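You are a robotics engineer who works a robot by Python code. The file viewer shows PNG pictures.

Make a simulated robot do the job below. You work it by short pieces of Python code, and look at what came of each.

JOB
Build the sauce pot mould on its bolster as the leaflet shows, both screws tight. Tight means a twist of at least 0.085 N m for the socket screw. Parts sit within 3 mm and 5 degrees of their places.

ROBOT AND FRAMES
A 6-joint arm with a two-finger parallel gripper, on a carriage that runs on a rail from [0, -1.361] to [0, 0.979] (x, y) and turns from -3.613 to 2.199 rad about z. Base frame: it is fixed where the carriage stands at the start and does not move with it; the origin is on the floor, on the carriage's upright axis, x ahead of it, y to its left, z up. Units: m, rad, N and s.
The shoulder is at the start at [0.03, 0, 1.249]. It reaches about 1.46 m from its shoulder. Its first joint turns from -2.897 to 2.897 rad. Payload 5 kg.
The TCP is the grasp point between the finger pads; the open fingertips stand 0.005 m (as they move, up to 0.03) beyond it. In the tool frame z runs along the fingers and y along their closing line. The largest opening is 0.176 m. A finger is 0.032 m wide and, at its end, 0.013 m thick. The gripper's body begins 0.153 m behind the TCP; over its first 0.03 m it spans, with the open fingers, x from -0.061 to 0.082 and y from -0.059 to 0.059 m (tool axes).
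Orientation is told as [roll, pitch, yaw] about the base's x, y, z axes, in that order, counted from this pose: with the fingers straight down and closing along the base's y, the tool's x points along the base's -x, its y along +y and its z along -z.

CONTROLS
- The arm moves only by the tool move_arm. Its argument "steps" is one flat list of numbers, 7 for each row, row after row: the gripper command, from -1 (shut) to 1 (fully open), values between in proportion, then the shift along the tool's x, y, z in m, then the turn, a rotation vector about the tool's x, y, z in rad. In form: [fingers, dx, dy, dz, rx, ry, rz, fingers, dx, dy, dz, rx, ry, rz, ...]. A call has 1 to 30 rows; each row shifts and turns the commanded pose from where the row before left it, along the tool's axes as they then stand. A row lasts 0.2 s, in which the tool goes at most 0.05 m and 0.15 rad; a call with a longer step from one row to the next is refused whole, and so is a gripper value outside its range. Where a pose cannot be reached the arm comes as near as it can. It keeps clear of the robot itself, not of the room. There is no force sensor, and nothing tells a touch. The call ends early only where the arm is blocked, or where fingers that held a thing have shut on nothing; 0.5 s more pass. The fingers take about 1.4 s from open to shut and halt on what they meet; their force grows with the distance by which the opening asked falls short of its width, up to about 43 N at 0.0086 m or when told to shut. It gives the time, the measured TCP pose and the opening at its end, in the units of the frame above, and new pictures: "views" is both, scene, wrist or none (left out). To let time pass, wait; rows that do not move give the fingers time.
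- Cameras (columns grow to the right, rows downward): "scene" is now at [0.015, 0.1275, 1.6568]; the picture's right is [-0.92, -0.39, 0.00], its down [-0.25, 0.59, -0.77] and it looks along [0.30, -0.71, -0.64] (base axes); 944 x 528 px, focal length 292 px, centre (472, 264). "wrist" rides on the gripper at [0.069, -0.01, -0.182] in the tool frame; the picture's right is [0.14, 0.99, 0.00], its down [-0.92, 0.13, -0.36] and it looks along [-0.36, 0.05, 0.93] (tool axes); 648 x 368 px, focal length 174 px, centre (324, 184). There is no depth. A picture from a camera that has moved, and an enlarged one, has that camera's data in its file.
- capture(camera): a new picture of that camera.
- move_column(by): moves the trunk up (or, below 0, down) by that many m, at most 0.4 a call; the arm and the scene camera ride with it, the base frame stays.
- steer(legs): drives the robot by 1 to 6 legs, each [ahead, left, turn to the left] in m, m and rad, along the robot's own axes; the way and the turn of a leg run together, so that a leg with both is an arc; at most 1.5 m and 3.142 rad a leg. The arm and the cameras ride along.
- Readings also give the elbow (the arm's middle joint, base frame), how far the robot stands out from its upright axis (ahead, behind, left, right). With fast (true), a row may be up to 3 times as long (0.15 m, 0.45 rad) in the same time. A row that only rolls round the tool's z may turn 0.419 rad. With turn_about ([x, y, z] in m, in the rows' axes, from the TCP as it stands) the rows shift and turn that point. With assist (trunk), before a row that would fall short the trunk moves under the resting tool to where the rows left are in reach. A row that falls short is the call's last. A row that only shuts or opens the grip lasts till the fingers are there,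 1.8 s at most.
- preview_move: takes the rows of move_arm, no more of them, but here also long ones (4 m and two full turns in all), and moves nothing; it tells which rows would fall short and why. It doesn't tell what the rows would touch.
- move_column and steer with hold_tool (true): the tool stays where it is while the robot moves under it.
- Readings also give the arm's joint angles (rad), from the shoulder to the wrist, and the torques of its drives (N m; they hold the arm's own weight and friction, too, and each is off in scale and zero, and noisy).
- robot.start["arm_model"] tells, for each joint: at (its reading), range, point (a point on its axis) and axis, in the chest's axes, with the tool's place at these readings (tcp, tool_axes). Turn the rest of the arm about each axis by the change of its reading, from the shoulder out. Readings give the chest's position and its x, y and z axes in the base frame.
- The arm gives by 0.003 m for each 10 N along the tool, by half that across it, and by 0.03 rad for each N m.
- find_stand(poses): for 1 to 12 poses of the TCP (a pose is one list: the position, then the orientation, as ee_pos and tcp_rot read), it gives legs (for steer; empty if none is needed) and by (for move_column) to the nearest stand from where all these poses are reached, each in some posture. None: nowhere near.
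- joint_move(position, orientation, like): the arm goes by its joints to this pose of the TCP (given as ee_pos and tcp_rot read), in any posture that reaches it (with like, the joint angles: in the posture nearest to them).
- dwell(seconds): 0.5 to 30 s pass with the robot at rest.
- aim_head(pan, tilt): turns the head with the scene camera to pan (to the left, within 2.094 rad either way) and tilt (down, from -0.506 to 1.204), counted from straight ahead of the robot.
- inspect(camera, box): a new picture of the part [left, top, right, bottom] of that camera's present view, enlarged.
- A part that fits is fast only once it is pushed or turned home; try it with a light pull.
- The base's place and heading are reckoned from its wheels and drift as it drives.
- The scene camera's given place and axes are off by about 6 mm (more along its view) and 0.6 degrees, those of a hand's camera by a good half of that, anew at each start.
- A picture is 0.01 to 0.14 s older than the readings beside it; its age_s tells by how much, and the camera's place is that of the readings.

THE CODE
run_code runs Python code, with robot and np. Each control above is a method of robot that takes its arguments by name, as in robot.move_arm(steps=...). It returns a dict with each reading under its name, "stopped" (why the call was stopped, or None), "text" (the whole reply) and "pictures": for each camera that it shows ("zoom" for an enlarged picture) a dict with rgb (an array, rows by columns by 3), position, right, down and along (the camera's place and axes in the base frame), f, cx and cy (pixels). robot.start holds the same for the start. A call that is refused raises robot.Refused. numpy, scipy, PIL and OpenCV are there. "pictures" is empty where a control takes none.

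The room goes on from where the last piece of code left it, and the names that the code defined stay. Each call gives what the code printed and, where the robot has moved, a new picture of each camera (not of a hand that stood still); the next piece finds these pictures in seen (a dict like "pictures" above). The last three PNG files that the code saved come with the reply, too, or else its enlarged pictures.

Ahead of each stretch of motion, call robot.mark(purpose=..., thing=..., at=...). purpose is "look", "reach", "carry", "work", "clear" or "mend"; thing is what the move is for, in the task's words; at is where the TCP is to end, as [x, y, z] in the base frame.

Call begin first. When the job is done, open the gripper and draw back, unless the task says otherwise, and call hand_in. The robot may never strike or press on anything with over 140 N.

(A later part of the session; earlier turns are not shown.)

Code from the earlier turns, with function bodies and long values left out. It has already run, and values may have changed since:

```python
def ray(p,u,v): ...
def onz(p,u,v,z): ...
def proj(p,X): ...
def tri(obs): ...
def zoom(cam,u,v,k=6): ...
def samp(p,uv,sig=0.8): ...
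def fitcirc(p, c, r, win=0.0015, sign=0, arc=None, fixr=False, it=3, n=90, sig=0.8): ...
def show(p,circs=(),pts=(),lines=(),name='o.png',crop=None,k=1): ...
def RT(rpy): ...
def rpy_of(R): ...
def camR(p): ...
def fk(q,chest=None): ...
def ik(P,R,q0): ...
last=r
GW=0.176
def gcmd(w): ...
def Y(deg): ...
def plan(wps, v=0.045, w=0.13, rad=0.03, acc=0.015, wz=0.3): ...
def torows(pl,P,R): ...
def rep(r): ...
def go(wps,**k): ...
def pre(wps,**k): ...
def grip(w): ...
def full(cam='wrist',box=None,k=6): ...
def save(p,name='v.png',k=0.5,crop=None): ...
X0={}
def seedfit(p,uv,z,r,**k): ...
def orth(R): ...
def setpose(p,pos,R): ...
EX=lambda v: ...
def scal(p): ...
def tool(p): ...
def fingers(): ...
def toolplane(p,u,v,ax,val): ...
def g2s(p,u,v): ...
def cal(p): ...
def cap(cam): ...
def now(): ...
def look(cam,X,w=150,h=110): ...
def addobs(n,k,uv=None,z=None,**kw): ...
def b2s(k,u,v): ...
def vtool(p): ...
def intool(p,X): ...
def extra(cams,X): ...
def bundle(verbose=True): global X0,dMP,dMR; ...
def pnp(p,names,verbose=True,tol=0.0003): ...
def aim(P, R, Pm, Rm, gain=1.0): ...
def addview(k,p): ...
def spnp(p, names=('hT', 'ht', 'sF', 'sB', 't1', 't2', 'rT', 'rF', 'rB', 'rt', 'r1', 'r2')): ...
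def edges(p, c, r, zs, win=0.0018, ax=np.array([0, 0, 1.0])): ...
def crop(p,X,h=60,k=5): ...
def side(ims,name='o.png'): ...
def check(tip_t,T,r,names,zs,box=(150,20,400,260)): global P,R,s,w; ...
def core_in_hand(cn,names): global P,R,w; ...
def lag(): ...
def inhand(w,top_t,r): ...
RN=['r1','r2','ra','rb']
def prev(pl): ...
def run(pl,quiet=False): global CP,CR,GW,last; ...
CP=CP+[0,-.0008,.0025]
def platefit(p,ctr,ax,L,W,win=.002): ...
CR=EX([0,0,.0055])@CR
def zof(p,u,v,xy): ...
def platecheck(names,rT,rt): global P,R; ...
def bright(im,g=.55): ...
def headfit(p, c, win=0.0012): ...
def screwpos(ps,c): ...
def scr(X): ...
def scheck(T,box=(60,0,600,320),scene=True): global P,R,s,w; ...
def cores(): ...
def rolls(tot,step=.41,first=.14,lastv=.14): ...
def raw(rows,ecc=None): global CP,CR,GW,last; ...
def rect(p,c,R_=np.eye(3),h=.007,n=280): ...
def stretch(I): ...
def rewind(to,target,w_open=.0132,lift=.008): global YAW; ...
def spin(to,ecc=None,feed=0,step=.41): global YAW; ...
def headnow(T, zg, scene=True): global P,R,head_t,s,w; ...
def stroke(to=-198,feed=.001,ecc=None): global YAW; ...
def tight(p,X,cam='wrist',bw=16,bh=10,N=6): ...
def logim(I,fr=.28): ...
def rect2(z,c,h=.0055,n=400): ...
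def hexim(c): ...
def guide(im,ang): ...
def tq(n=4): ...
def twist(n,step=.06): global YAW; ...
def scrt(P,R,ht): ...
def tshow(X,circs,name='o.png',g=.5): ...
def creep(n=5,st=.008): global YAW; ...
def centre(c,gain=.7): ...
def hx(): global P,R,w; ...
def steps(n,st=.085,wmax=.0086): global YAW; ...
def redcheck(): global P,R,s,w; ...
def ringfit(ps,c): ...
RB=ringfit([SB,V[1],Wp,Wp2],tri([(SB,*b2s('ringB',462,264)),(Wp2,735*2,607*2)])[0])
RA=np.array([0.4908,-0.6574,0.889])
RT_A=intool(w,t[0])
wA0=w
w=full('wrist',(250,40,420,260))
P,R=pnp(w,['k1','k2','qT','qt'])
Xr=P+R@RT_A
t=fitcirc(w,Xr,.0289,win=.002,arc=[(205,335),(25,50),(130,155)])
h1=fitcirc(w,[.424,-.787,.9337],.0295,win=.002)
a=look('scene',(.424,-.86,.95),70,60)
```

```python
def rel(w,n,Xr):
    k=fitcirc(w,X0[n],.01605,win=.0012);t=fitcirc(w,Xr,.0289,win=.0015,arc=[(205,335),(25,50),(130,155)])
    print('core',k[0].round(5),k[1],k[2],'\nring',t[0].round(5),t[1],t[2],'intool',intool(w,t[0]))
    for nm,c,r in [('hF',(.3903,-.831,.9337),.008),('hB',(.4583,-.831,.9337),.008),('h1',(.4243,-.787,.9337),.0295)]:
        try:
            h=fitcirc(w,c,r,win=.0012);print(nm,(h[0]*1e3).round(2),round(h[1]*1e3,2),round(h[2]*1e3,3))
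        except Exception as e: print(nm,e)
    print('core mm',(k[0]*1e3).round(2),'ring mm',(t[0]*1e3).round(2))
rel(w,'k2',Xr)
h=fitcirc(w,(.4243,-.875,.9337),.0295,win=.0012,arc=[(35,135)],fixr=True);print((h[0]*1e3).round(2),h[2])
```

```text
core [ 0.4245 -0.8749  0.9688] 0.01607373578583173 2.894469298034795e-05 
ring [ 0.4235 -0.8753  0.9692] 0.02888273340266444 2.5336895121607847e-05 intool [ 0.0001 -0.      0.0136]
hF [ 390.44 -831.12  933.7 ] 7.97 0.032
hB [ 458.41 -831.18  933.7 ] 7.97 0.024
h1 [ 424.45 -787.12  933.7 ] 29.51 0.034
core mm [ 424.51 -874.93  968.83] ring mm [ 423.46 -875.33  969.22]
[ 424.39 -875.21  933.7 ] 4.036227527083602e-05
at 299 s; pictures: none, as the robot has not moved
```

```python
go([((0.4262,-0.8750,0.9672),)],v=.01,acc=.008)
w=full('wrist',(250,40,420,260));P,R=pnp(w,['k1','k2','qT','qt']);print(P)
rel(w,'k2',P+R@RT_A);print(lag())
```

```text
t 300.0 cmd [ 0.4262 -0.875   0.9672] ee-cmd mm [-1.1 -0.7 -0.4] rot err [ 0.001  0.    -0.009] w 0.0577 stop None 
   q [0.574, 0.248, 0.0, 2.386, -0.002, 0.508, 0.995] tq [-0.21, -32.57, 7.03, -12.04, -0.83, 0.31, 0.18] chest 1.0703
pnp {'k1': 0.2, 'k2': 0.7, 'qt': 0.6} d [-1.4 -0.2  1.5 -0.2 -0.4 -1.4] | tool-cmd [-2.25  0.15  0.24] [  1.9  -2.  -10.1]
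[ 0.4239 -0.8748  0.9674]
core [ 0.4245 -0.8749  0.9688] 0.01601951465885041 3.238557448938077e-05 
ring [ 0.424  -0.8747  0.9538] 0.028877487563561025 3.797589305296924e-05 intool [0.0001 0.     0.0136]
hF [ 390.47 -831.07  933.7 ] 7.98 0.03
hB [ 458.48 -831.12  933.7 ] 7.97 0.024
h1 [ 424.52 -787.04  933.7 ] 29.53 0.026
core mm [ 424.51 -874.94  968.83] ring mm [ 423.98 -874.68  953.85]
-0.0008152463311925651
at 300 s; pictures: scene, wrist, 3771_zoom.png, 3772_zoom.png, 3773_zoom.png
```

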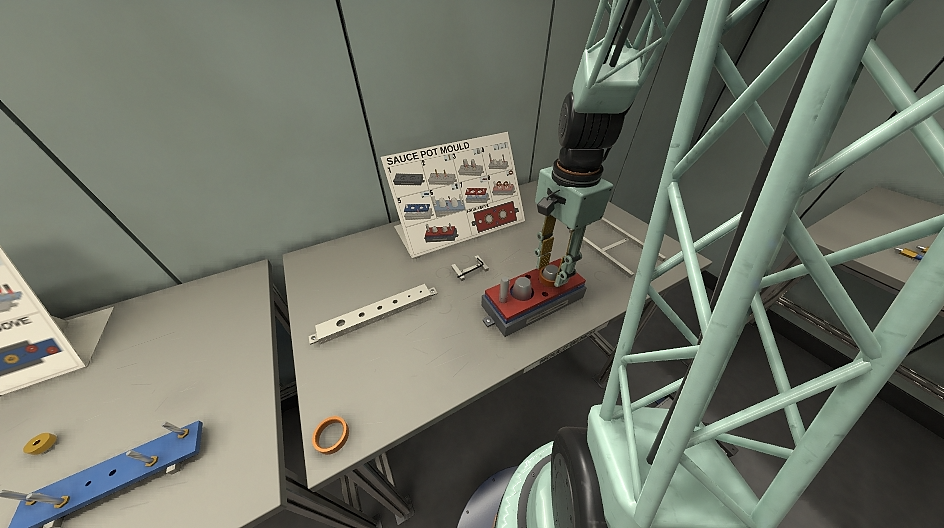

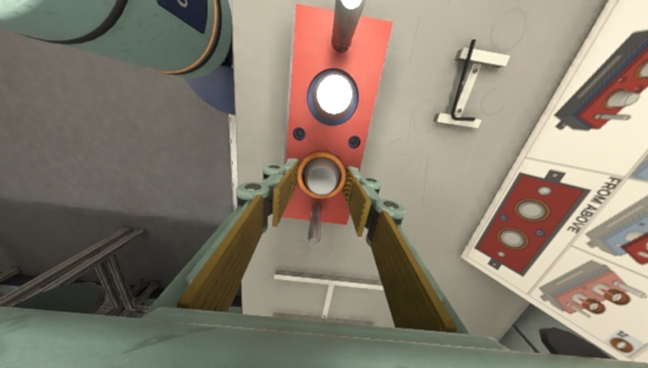

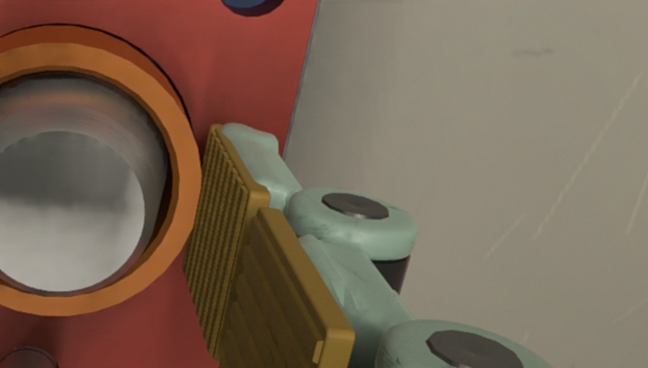

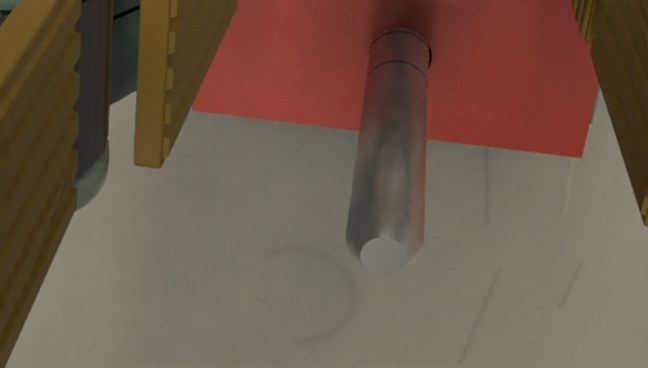

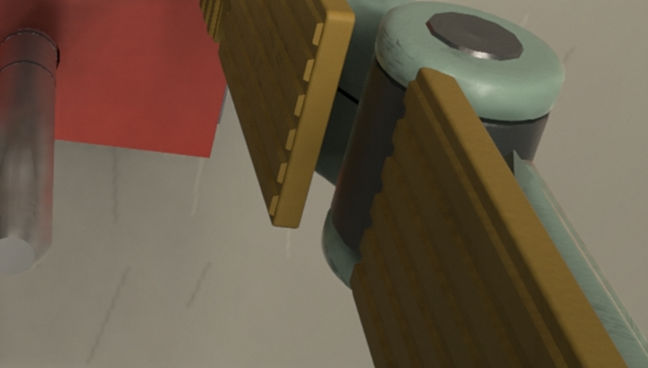

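```python
run([(np.array((0.4267,-0.8753,0.9662)),CR,GW),(np.array((0.4267,-0.8753,0.9645)),CR,GW),(np.array((0.4267,-0.8753,0.9612)),CR,GW)])
l=lag();print(l)
if l<.001:
    go([((0.4267,-0.8753,0.9515),)],v=.005,acc=.005);print(lag())
w=full('wrist',(250,40,420,260));P,R=pnp(w,['k1','k2','qT','qt']);print(P)
rel(w,'k2',P+R@RT_A)
save(w,'w.png',.8)
a=look('scene',(.424,-.86,.95),70,60);save(a,'a.png',2.5)
```

```text
t 300.9 cmd [ 0.4267 -0.8753  0.9612] ee-cmd mm [-2.5  0.3  0.3] rot err [-0.001 -0.    -0.009] w 0.0577 stop None 
   q [0.572, 0.258, 0.0, 2.391, -0.003, 0.492, 0.997] tq [-0.6, -32.97, 5.33, -11.1, -0.87, 0.01, 0.0] chest 1.0703
-3.781013878678685e-05
t 301.7 cmd [ 0.4267 -0.8753  0.9515] ee-cmd mm [-1.8  1.5  2.5] rot err [-0.001  0.001 -0.009] w 0.0577 stop None 
   q [0.572, 0.271, 0.0, 2.396, -0.003, 0.476, 0.998] tq [0.87, -27.23, 5.44, -9.99, -0.83, -0.55, 0.03] chest 1.0705
0.0018284977523918
pnp {'k1': 0.1, 'k2': 0.9, 'qt': 0.8} d [-2.4  1.2  1.5 -0.  -0.6 -1.8] | tool-cmd [-2.4  -0.02  2.69] [  1.7   1.9 -11.4]
[ 0.4243 -0.8753  0.9542]
core [ 0.4245 -0.8749  0.9688] 0.016014391441165662 2.1383502904561563e-05 
ring [ 0.4243 -0.8752  0.9406] 0.02891985193222872 6.125844297527605e-05 intool [ 0.0001 -0.      0.0136]
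hF [ 390.33 -831.08  933.7 ] 7.99 0.027
hB [ 458.34 -831.15  933.7 ] 7.97 0.027
h1 [ 424.4  -787.06  933.7 ] 29.54 0.024
core mm [ 424.46 -874.94  968.83] ring mm [ 424.26 -875.2   940.6 ]
at 302 s; pictures: scene, wrist, w.png, a.png
```

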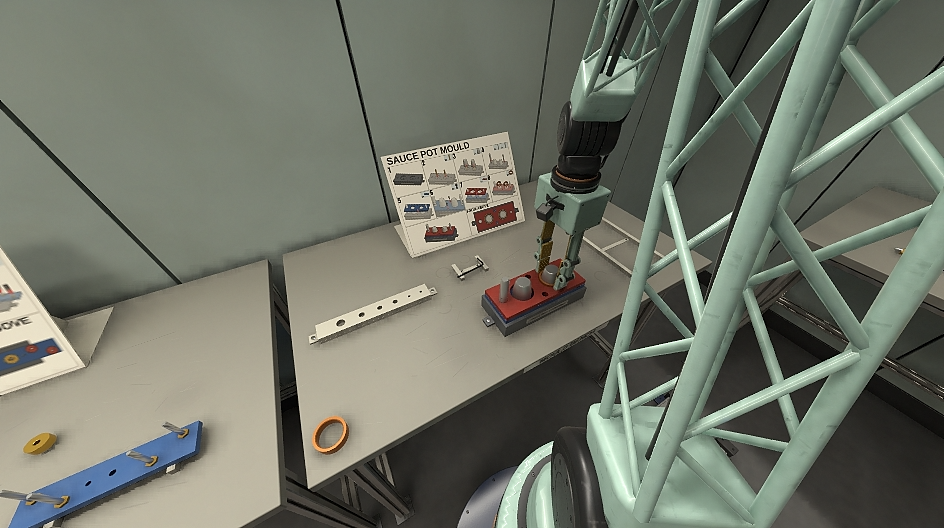

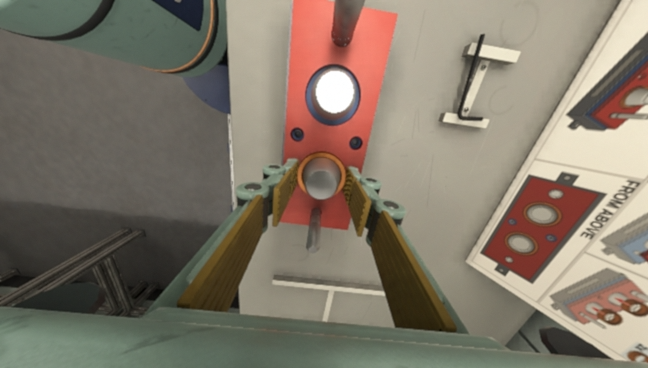

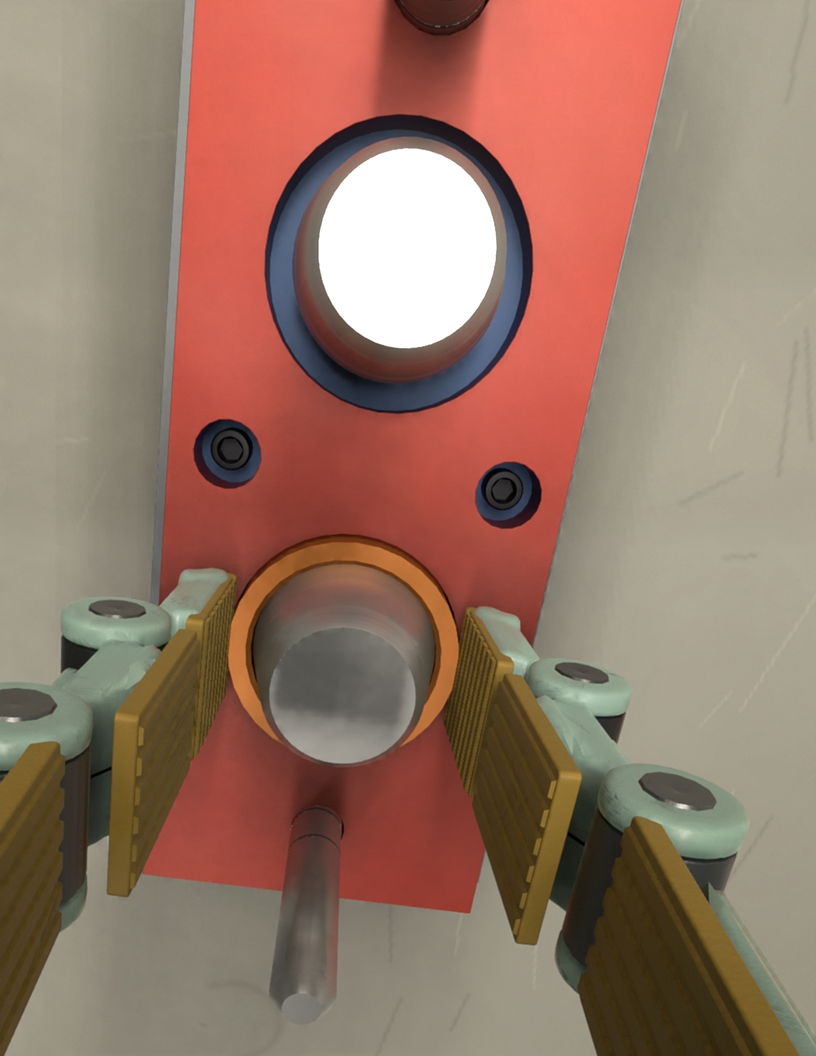

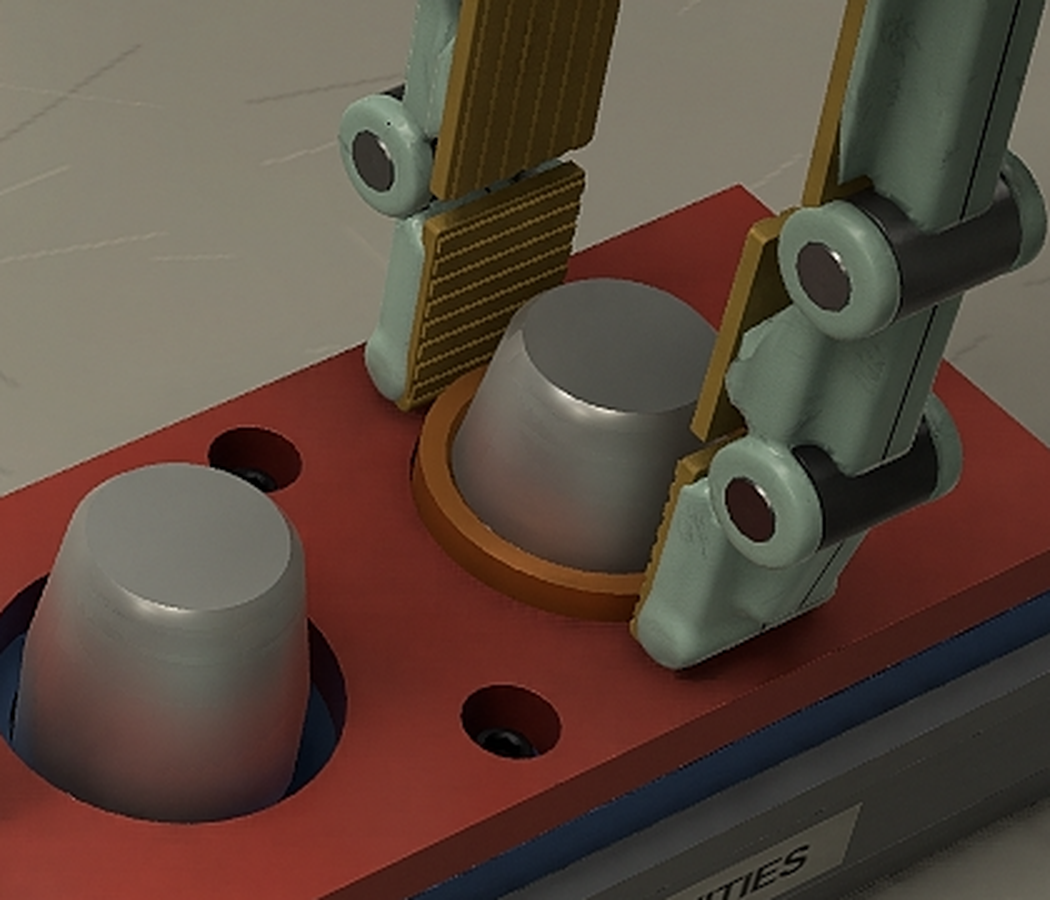

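```python
s=spnp(full('scene',(300,270,530,465)),RN+['k1','qT'])
az=np.degrees(np.arctan2(*(RB-s['position'])[[1,0]]))
t=fitcirc(s,(RB[0],RB[1],.889),.0289,win=.002,arc=[(az-100,az+100)]);print(t[:3],RB)
RB=np.array([.3470,-.3115,.889])
robot.mark(purpose='clear',thing='first orange ring',at=[0.4267,-0.8753,1.01])
run([(np.array((0.4267,-0.8753,0.9538)),CR,GW),(np.array((0.4267,-0.8753,0.9538)),CR,.074)])
robot.mark(purpose='reach',thing='second orange ring',at=[0.348,-0.311,0.902])
go([((0.4267,-0.8753,1.02),),((0.485,-0.76,1.03),),((0.49,-0.60,1.0),),((0.445,-0.43,0.975),),((0.3485,-0.3108,0.96),),((0.3485,-0.3108,0.922),)],rad=.04)
w=full('wrist',(230,90,520,330));P,R=pnp(w,RN+['rP']);print(P,last['ee_pos'])
t=fitcirc(w,RB,.0289,win=.003,arc=[(160,380)]);print(t[0],t[1],t[2],intool(w,t[0]))
save(w,'w.png',.6)
a=look('scene',(.424,-.86,.95),70,60);save(a,'a.png',2.5)
```

```text
scene shift [-0.05 -0.06] 5
(array([ 0.3468, -0.3115,  0.889 ]), np.float64(0.02890942553209292), np.float64(4.419130766858577e-05)) [ 0.3475 -0.3113  0.8878]
t 302.6 cmd [ 0.4267 -0.8753  0.9538] ee-cmd mm [-1.5 -0.3  0.2] rot err [-0.001  0.001 -0.009] w 0.0741 stop None 
   q [0.572, 0.271, 0.0, 2.398, -0.003, 0.473, 0.998] tq [-0.6, -32.19, 5.75, -11.44, -0.81, 0.21, -0.03] chest 1.0703
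would fall short: row 15, 16, 17 (row 15: the arm would meet the robot's body; short by 0.024 m and 0.0 rad; the last pose is in reach with the trunk moved by 0.05 m; with assist the robot looks for a place from which the rows are in reach)
Traceback (most recent call last):
  File "code109", line 8, in <module>
    go([((0.4267,-0.8753,1.02),),((0.485,-0.76,1.03),),((0.49,-0.60,1.0),),((0.445,-0.43,0.975),),((0.3485,-0.3108,0.96),),((0.3485,-0.3108,0.922),)],rad=.04)
    ~~^^^^^^^^^^^^^^^^^^^^^^^^^^^^^^^^^^^^^^^^^^^^^^^^^^^^^^^^^^^^^^^^^^^^^^^^^^^^^^^^^^^^^^^^^^^^^^^^^^^^^^^^^^^^^^^^^^^^^^^^^^^^^^^^^^^^^^^^^^^^^^^^^^^^^^^^
  File "code10", line 48, in go
    def go(wps,**k): return run(plan(wps,**k))
                            ~~~^^^^^^^^^^^^^^^
  File "code47", line 15, in run
    if 'every row is in reach' not in tx: print(tx);raise RuntimeError('preview')
                                                    ^^^^^^^^^^^^^^^^^^^^^^^^^^^^^
RuntimeError: preview
at 303 s; pictures: scene, wrist, 3799_zoom.png, 3800_zoom.png, 3801_zoom.png
```

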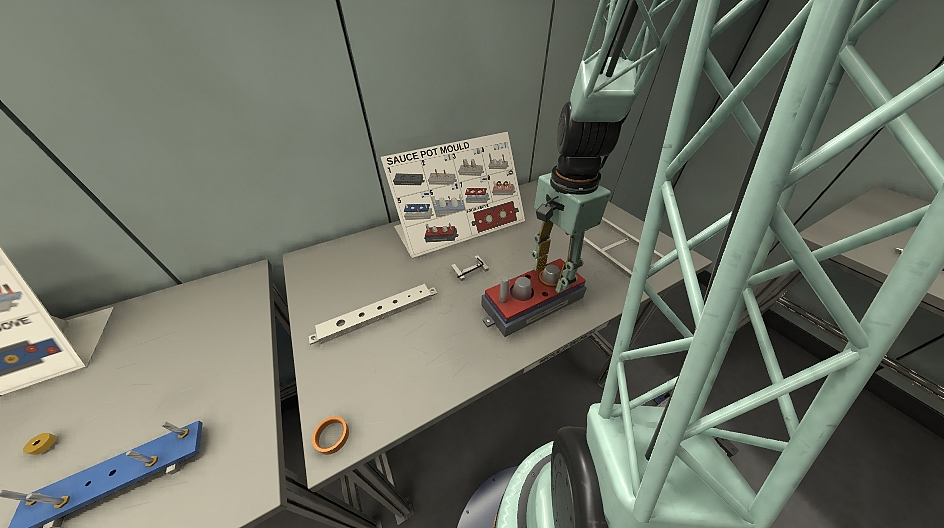

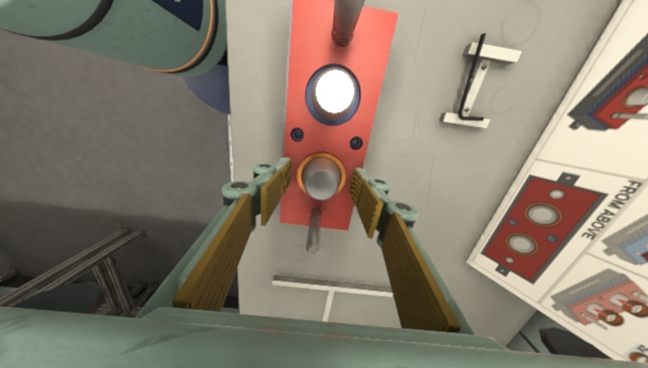

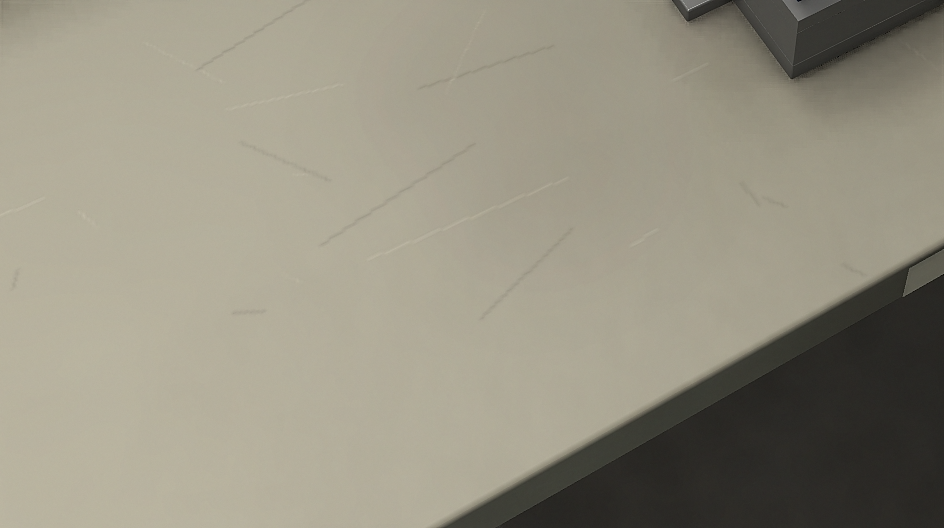

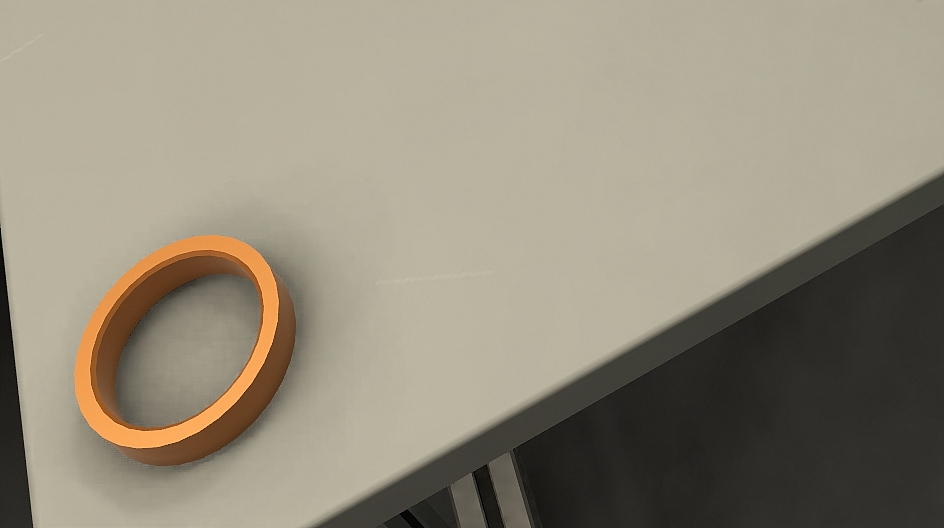

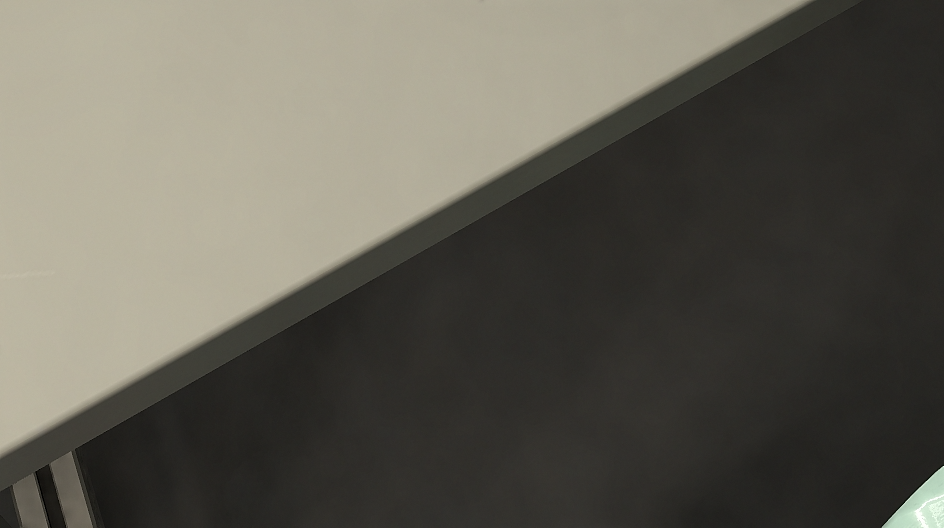

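```python
for yaw in (-89.5,-50,-10,-130):
    print(yaw);pre([((0.4267,-0.8753,1.02),),((0.485,-0.76,1.03),),((0.50,-0.60,1.0),),((0.46,-0.43,0.96),Y((yaw-89.5)/2)),((0.3485,-0.3108,0.935),Y(yaw)),((0.3485,-0.3108,0.902),)],rad=.02)
for ps in ([[0.3485,-0.3108,0.902,0,0,-1.57],[0.3485,-0.3108,0.95,0,0,-1.57]],[[0.3485,-0.3108,0.902,0,0,-1.57],[0.3485,-0.3108,0.95,0,0,-1.57],[.426,-.787,.953,0,0,-1.57],[.426,-.787,1.03,0,0,-1.57]]):
    print(robot.find_stand(poses=ps)['text'])
print(robot.start['arm_model'])
```

```text
-89.5
20 rows
would fall short: row 17, 18 (row 17: the arm would meet the robot's body; short by 0.03 m and 0.0 rad; the last pose is in reach with the trunk moved by 0.05 m; with assist the robot looks for a place from which the rows are in reach)
-50
20 rows
would fall short: row 17, 18 (row 17: the arm would meet the robot's body; short by 0.03 m and 0.07 rad; the last pose is in reach with the trunk moved by 0.05 m; with assist the robot looks for a place from which the rows are in reach)
-10
23 rows
would fall short: row 19, 20, 21 (row 19: the arm would meet the robot's body; short by 0.008 m and 0.035 rad; the last pose is in reach with the trunk moved by 0.05 m; with assist the robot looks for a place from which the rows are in reach)
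-130
20 rows
would fall short: row 17, 18 (row 17: the arm would meet the robot's body; short by 0.03 m and 0.07 rad; the last pose is in reach with the trunk moved by 0.05 m; with assist the robot looks for a place from which the rows are in reach)
legs: []
by: 0.1
legs: []
by: 0.1
{'at': [1.68512, 0.46094, 0.0, 2.0162, -0.00017, 0.66462, -1.68512], 'range': [[-2.86234, 2.86234], [-1.46608, 2.05949], [0.0, 0.0], [0.03491, 2.56563], [-2.86234, 2.86234], [-2.00713, 2.00713], [-3.00197, 3.00197]], 'point': [[0.03, 0.0, -0.178], [0.03, 0.0, 0.0], [0.0201, -0.0861, 0.1745], [-0.0075, -0.3271, 0.5618], [-0.0222, -0.4545, 0.4711], [-0.0447, -0.6505, 0.2193], [-0.0447, -0.6505, 0.1493]], 'axis': [[0.0, 0.0, -1.0], [0.9935, -0.114, 0.0], [0.0, 0.0, 0.0], [0.9935, -0.114, 0.0], [-0.0703, -0.6127, -0.7872], [0.9935, -0.1139, -0.0001], [-0.0001, 0.0, -1.0]], 'slides': [False, False, False, False, False, False, False], 'tcp': [-0.0447, -0.6505, -0.1137], 'tool_axes': [[-1.0, -0.0001, 0.0001], [-0.0001, 1.0, 0.0], [-0.0001, 0.0, -1.0]]}
at 303 s; pictures: scene, wrist
```

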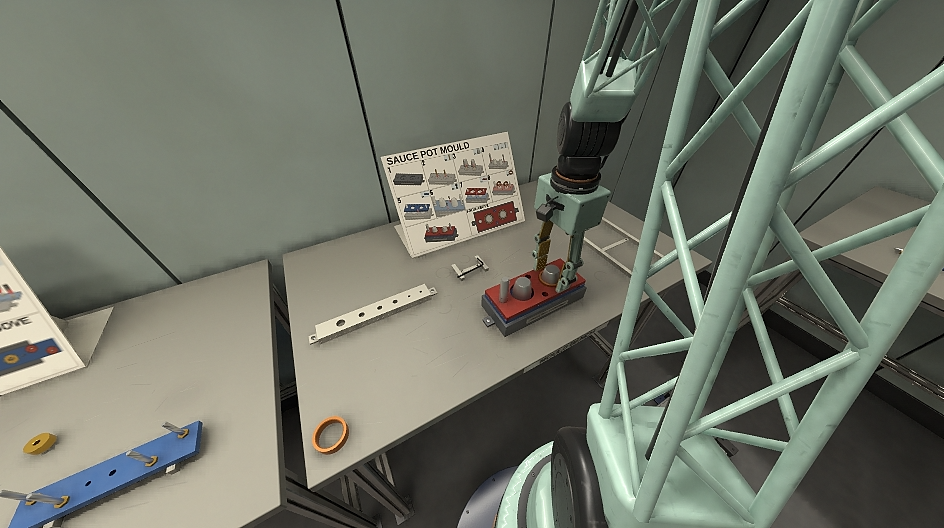

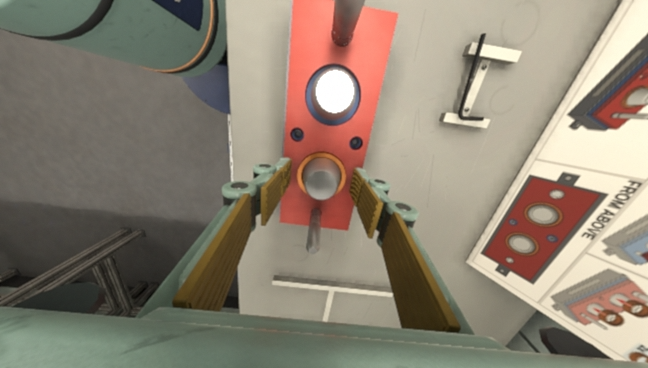

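```python
robot.mark(purpose='clear',thing='first orange ring',at=[0.4267,-0.8753,1.054])
r=robot.move_column(by=0.1);last=r;CP=CP+np.array([0,0,0.1]);rep(r)
assert not r['stopped']
robot.mark(purpose='reach',thing='second orange ring',at=[0.348,-0.311,0.902])
wps=[((0.485,-0.74,1.045),),((0.49,-0.60,1.01),),((0.45,-0.43,0.97),),((0.3485,-0.3108,0.95),),((0.3485,-0.3108,0.922),)]
pre(wps+[((0.3485,-0.3108,0.90),)],rad=.04)
go(wps,rad=.04)
w=full('wrist',(230,90,560,330));P,R=pnp(w,RN+['rP']);print(P,last['ee_pos'])
t=fitcirc(w,RB,.0289,win=.003,arc=[(160,380)]);print(t[0],t[1],t[2],intool(w,t[0]))
save(w,'w.png',.6)
a=look('scene',(.424,-.86,.95),70,60);save(a,'a.png',2.5)
```

```text
t 304.4 cmd [ 0.4267 -0.8753  1.0538] ee-cmd mm [-1.4  0.2 -0.8] rot err [-0.001  0.001 -0.009] w 0.0741 stop None 
   q [0.572, 0.269, 0.0, 2.396, -0.005, 0.478, 1.0] tq [-0.9, -32.31, 5.28, -10.74, -0.79, 0.13, 0.02] chest 1.1685
18 rows
every row is in reach
t 308.4 cmd [ 0.3485 -0.3108  0.922 ] ee-cmd mm [ 2.5  0.6 -1.6] rot err [-0.003  0.001 -0.009] w 0.0741 stop None 
   q [-0.77, 0.503, 0.0, 2.538, -0.01, 0.105, 2.347] tq [1.22, -37.88, 5.8, -3.9, -1.05, -0.05, 0.25] chest 1.1686
pnp {'ra': 0.2, 'rP': 0.2} d [-0.6 -0.4 -0.  -0.4  0.1  0.1] | tool-cmd [ 1.35 -0.28 -1.53] [-1.8  1.5 -8.9]
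[ 0.3499 -0.3111  0.9205] [0.351, -0.3102, 0.9204]
[ 0.3469 -0.3114  0.889 ] 0.029031253204848763 3.771395418271373e-05 [-0.0002 -0.0029  0.0315]
at 308 s; pictures: scene, wrist, w.png, a.png
```

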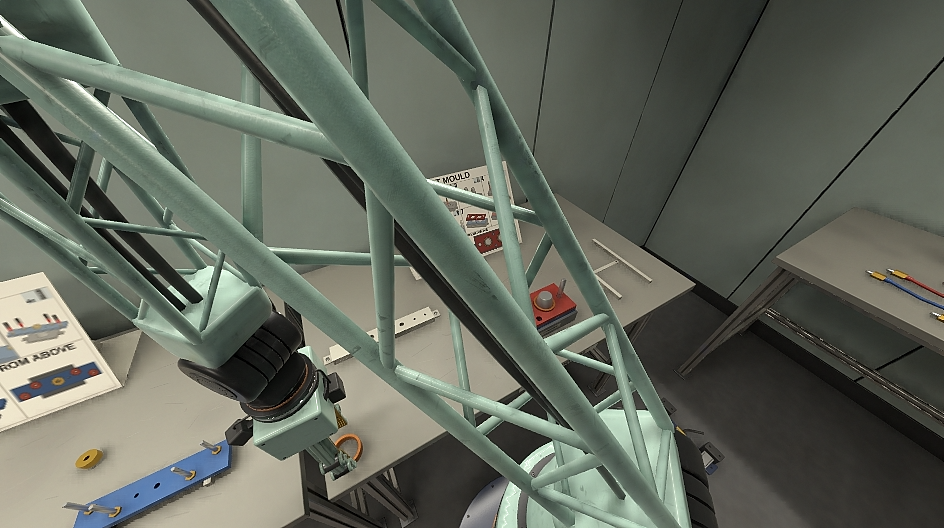

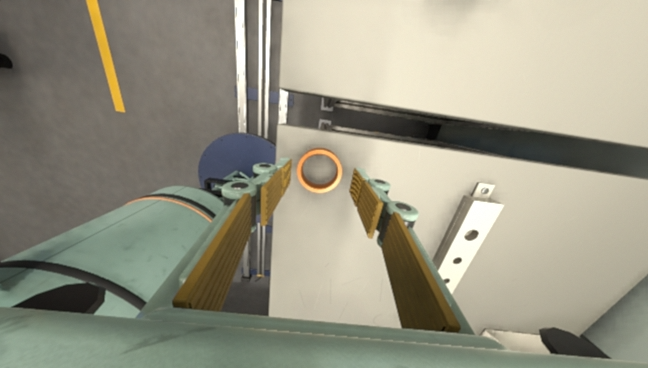

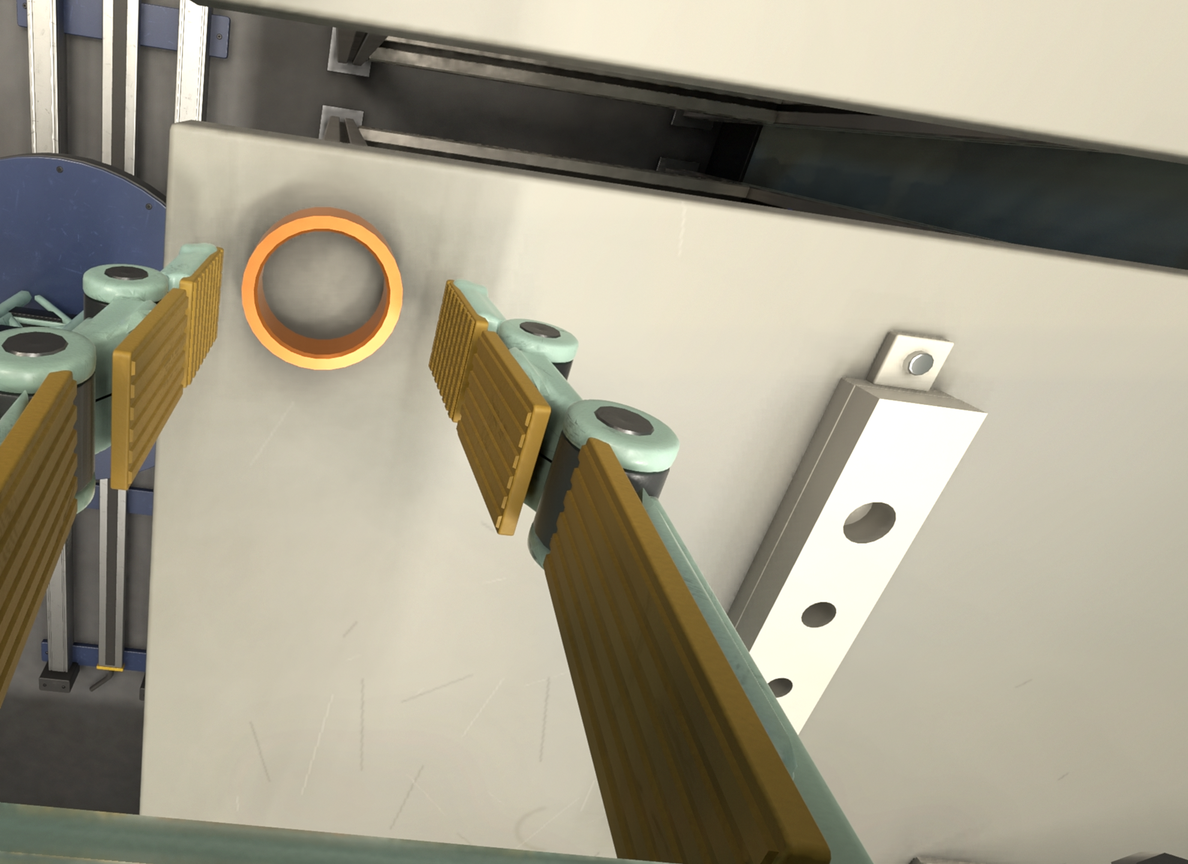

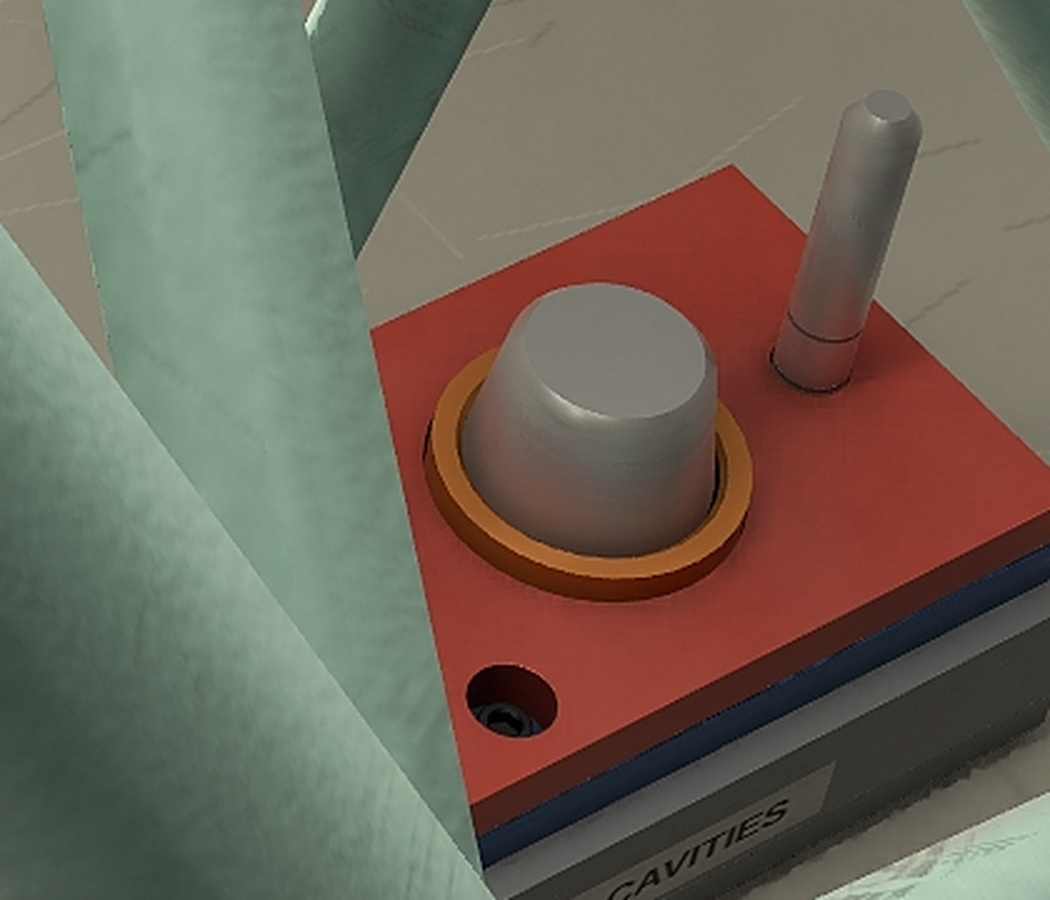

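```python
go([((0.3457,-0.3108,0.9040),None,.069)])
def ringtool(w,g):
    P,R=vtool(w);X=P+R@g
    for i in range(3):
        t=fitcirc(w,X,.0289,win=.002,arc=[(205,335),(25,50),(130,155)]);X=w['position']+(t[0]-w['position'])*.02889/t[1]
    return intool(w,X),t[2]
print('A',ringtool(wA0,RT_A))
w=cal(full('wrist',(275,140,370,210)));g,e=ringtool(w,np.array([0,0,.013]));print(g,e)
assert .0112<g[2]<.0141 and abs(g[0])<.002 and abs(g[1])<.002
grip(.050)
w=cal(full('wrist',(275,140,370,210)));RT_B,e=ringtool(w,np.array([0,0,.013]));print(RT_B,e)
save(w,'w.png',1.5)
```

```text
t 309.3 cmd [ 0.3457 -0.3108  0.904 ] ee-cmd mm [ 1.4  0.6 -1.8] rot err [-0.001  0.001 -0.009] w 0.0688 stop None 
   q [-0.773, 0.541, 0.0, 2.548, -0.005, 0.054, 2.346] tq [-1.21, -41.11, 6.28, -1.21, -0.75, 0.14, -0.3] chest 1.1686
A (array([ 0.0002, -0.0001,  0.0135]), np.float64(3.190293443460987e-05))
[-0.0004 -0.0003  0.014 ] 3.9864347852755846e-05
t 310.3 cmd [ 0.3457 -0.3108  0.904 ] ee-cmd mm [ 1.1  0.4 -1.6] rot err [-0.001  0.001 -0.009] w 0.0574 stop None 
   q [-0.773, 0.541, 0.0, 2.548, 0.0, 0.056, 2.342] tq [-0.54, -40.69, 6.05, -2.7, -0.67, -0.1, 0.02] chest 1.1686
[-0.0005 -0.      0.0137] 3.232509741763097e-05
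at 310 s; pictures: scene, wrist, w.png
```

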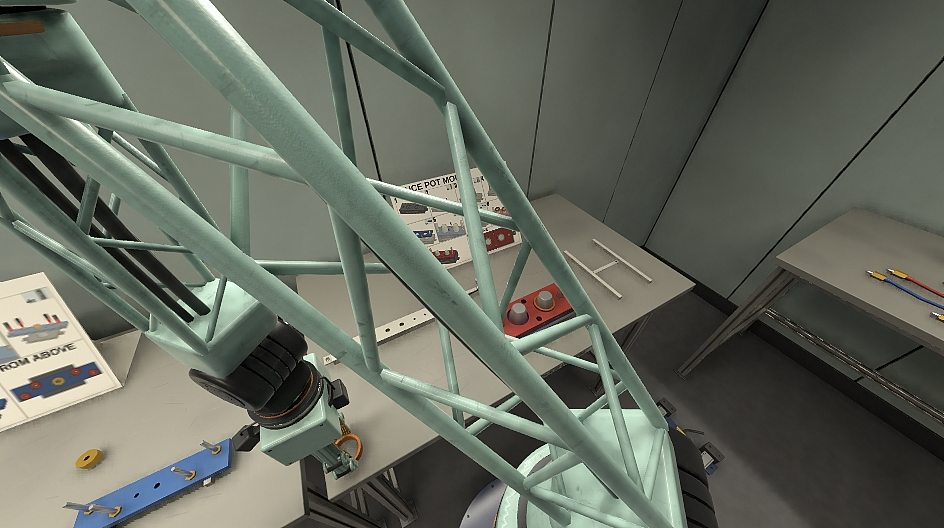

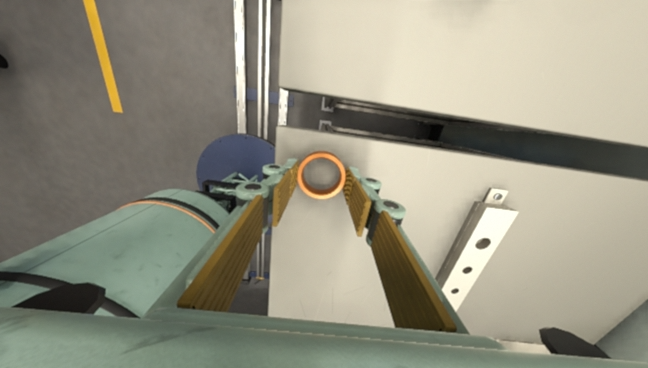

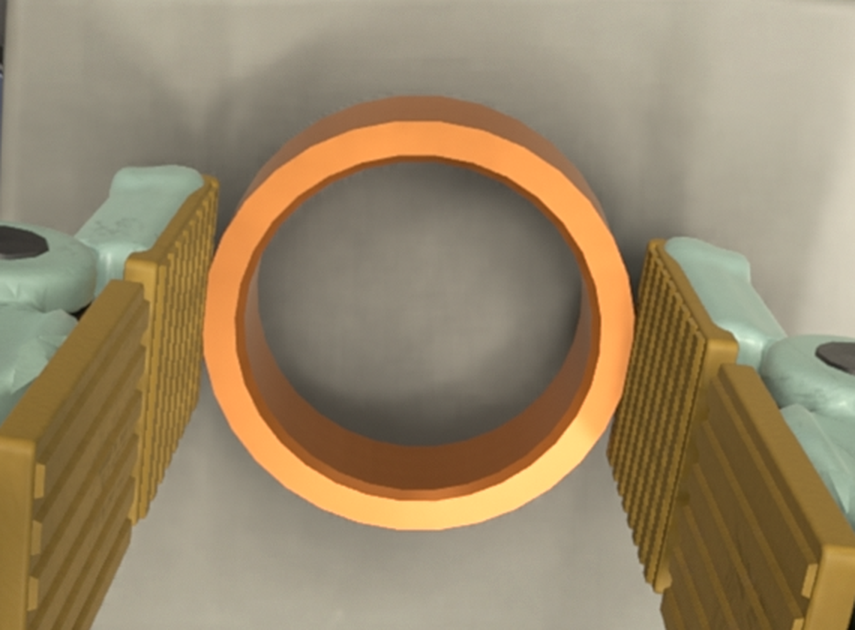

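```python
robot.mark(purpose='carry',thing='second orange ring',at=[0.426,-0.7868,0.953])
go([((0.3465,-0.3112,0.955),),((0.45,-0.43,1.0),),((0.485,-0.60,1.045),),((0.463,-0.72,1.058),),((0.426,-0.7868,1.058),),((0.426,-0.7868,0.985),)],v=.04,rad=.025)
w=full('wrist',(250,20,420,280));P,R=pnp(w,['k1','k2','qT','qt']);print(P)
def rel1(w):
    g,e=ringtool(w,RT_B);P,R=vtool(w);print('in tool',g,e)
    t=fitcirc(w,P+R@RT_B,.0289,win=.0015,arc=[(205,240),(300,335),(25,50),(130,155)]);k=fitcirc(w,X0['k1'],.01605,win=.0012)
    hs=[fitcirc(w,c,.008,win=.0012) for c in [(.3903,-.831,.9337),(.4583,-.831,.9337)]]
    print('core',(k[0]*1e3).round(2),'ring',(t[0]*1e3).round(2),[((h[0]*1e3).round(2),round(h[1]*1e3,2)) for h in hs])
rel1(w)
save(w,'w.png',.7)
```

```text
t 314.6 cmd [ 0.426  -0.7868  0.985 ] ee-cmd mm [-0.8 -0.4 -0.3] rot err [-0.001  0.001 -0.009] w 0.0574 stop None 
   q [0.4, 0.358, 0.0, 2.532, -0.01, 0.251, 1.178] tq [-0.63, -34.14, 5.03, -6.05, -0.66, 0.16, -0.2] chest 1.1686
pnp {'k1': 0.7, 'k2': 0.1, 'qT': 0.5} d [-1.  -0.3 -0.3 -0.  -0.5  0.9] | tool-cmd [-1.66 -0.3  -1.16] [ 0.4  1.6 -8.1]
[ 0.4243 -0.7871  0.9838]
in tool [-0.0005 -0.      0.0138] 3.9257275427031016e-05
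core [ 424.19 -787.01  968.89] ring [ 424.28 -787.58  970.12] [(array([ 390.37, -831.08,  933.7 ]), np.float64(7.91)), (array([ 458.39, -830.92,  933.7 ]), np.float64(7.9))]
at 315 s; pictures: scene, wrist, w.png
```

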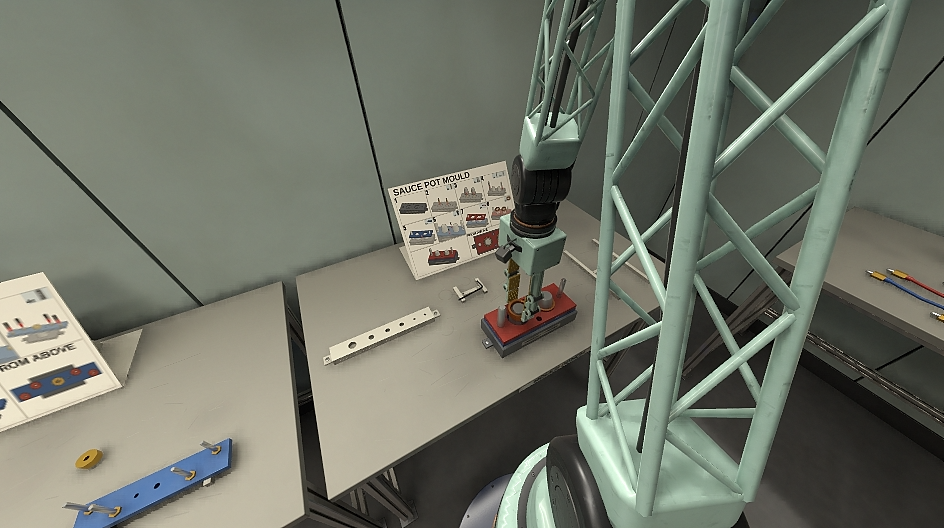

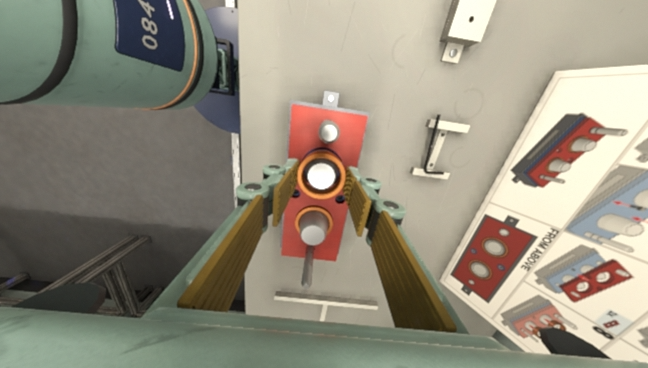

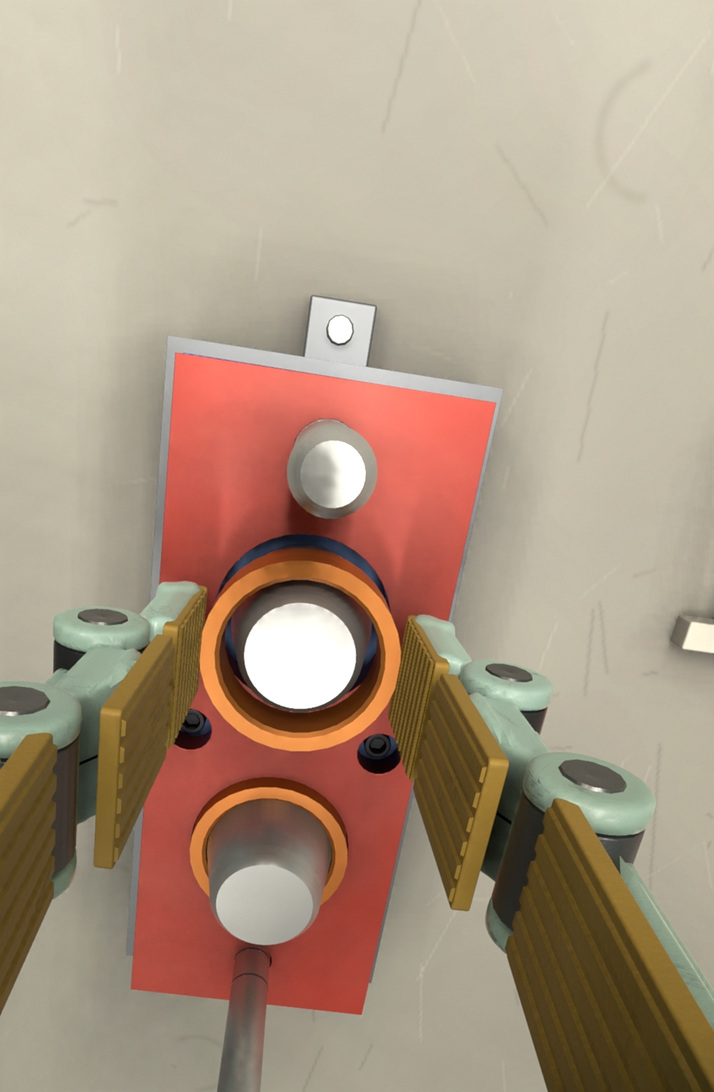

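```python
pre([((0.426,-0.7863,0.952),)],v=.01,acc=.008)
go([((0.426,-0.7863,0.976),),((0.426,-0.7863,0.9622),)],v=.008,acc=.005,rad=.003)
l=lag();print(l)
w=full('wrist',(250,90,420,280));P,R=pnp(w,['k1','k2','qT','qt']);print(P);rel1(w)
if l<.0005 and P[2]<.9635:
    go([((0.426,-0.7863,0.9522),)],v=.005,acc=.005);print(lag())
    w=full('wrist',(250,90,420,280));P,R=pnp(w,['k1','k2','qT','qt']);print(P);rel1(w)
save(w,'w.png',.8)
a=look('scene',(.424,-.81,.95),70,60);save(a,'a.png',2.5)
```

```text
4 rows
every row is in reach
t 315.6 cmd [ 0.426  -0.7863  0.9622] ee-cmd mm [-0.2  0.2 -1.1] rot err [-0.001  0.004 -0.009] w 0.0574 stop None 
   q [0.398, 0.407, 0.0, 2.548, -0.012, 0.188, 1.183] tq [0.05, -37.22, 4.47, -5.23, -0.38, -0.01, -0.22] chest 1.1686
-0.0011479252330045542
pnp {'k1': 1.0, 'k2': 0.1, 'qT': 0.6} d [-1.2  0.6  0.6 -0.1 -0.7  1.2] | tool-cmd [-1.43 -0.04 -0.55] [ 2.2  2.6 -8. ]
[ 0.4246 -0.7863  0.9617]
in tool [-0.0005 -0.      0.0138] 4.122585092638728e-05
core [ 424.17 -786.99  968.89] ring [ 424.48 -786.77  947.94] [(array([ 390.42, -831.12,  933.7 ]), np.float64(7.85)), (array([ 458.37, -830.87,  933.7 ]), np.float64(7.9))]
t 316.4 cmd [ 0.426  -0.7863  0.9522] ee-cmd mm [-1.7  0.5  2.5] rot err [-0.001  0.003 -0.009] w 0.0574 stop None 
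   q [0.396, 0.421, 0.0, 2.552, -0.016, 0.169, 1.187] tq [1.02, -31.21, 6.21, -3.08, -0.73, 0.11, 0.14] chest 1.1687
0.0020207928377690143
pnp {'k1': 0.9, 'k2': 0.3, 'qT': 0.4} d [-1.4  1.3  0.5  0.  -0.4  0.1] | tool-cmd [-1.85  0.5   2.02] [-0.9  1.6 -7.8]
[ 0.4242 -0.7858  0.9542]
in tool [-0.0005 -0.      0.0136] 5.978976583386267e-05
core [ 424.19 -786.97  968.89] ring [ 424.12 -786.34  940.5 ] [(array([ 390.32, -831.1 ,  933.7 ]), np.float64(7.91)), (array([ 458.33, -830.86,  933.7 ]), np.float64(7.9))]
at 316 s; pictures: scene, wrist, w.png, a.png
```

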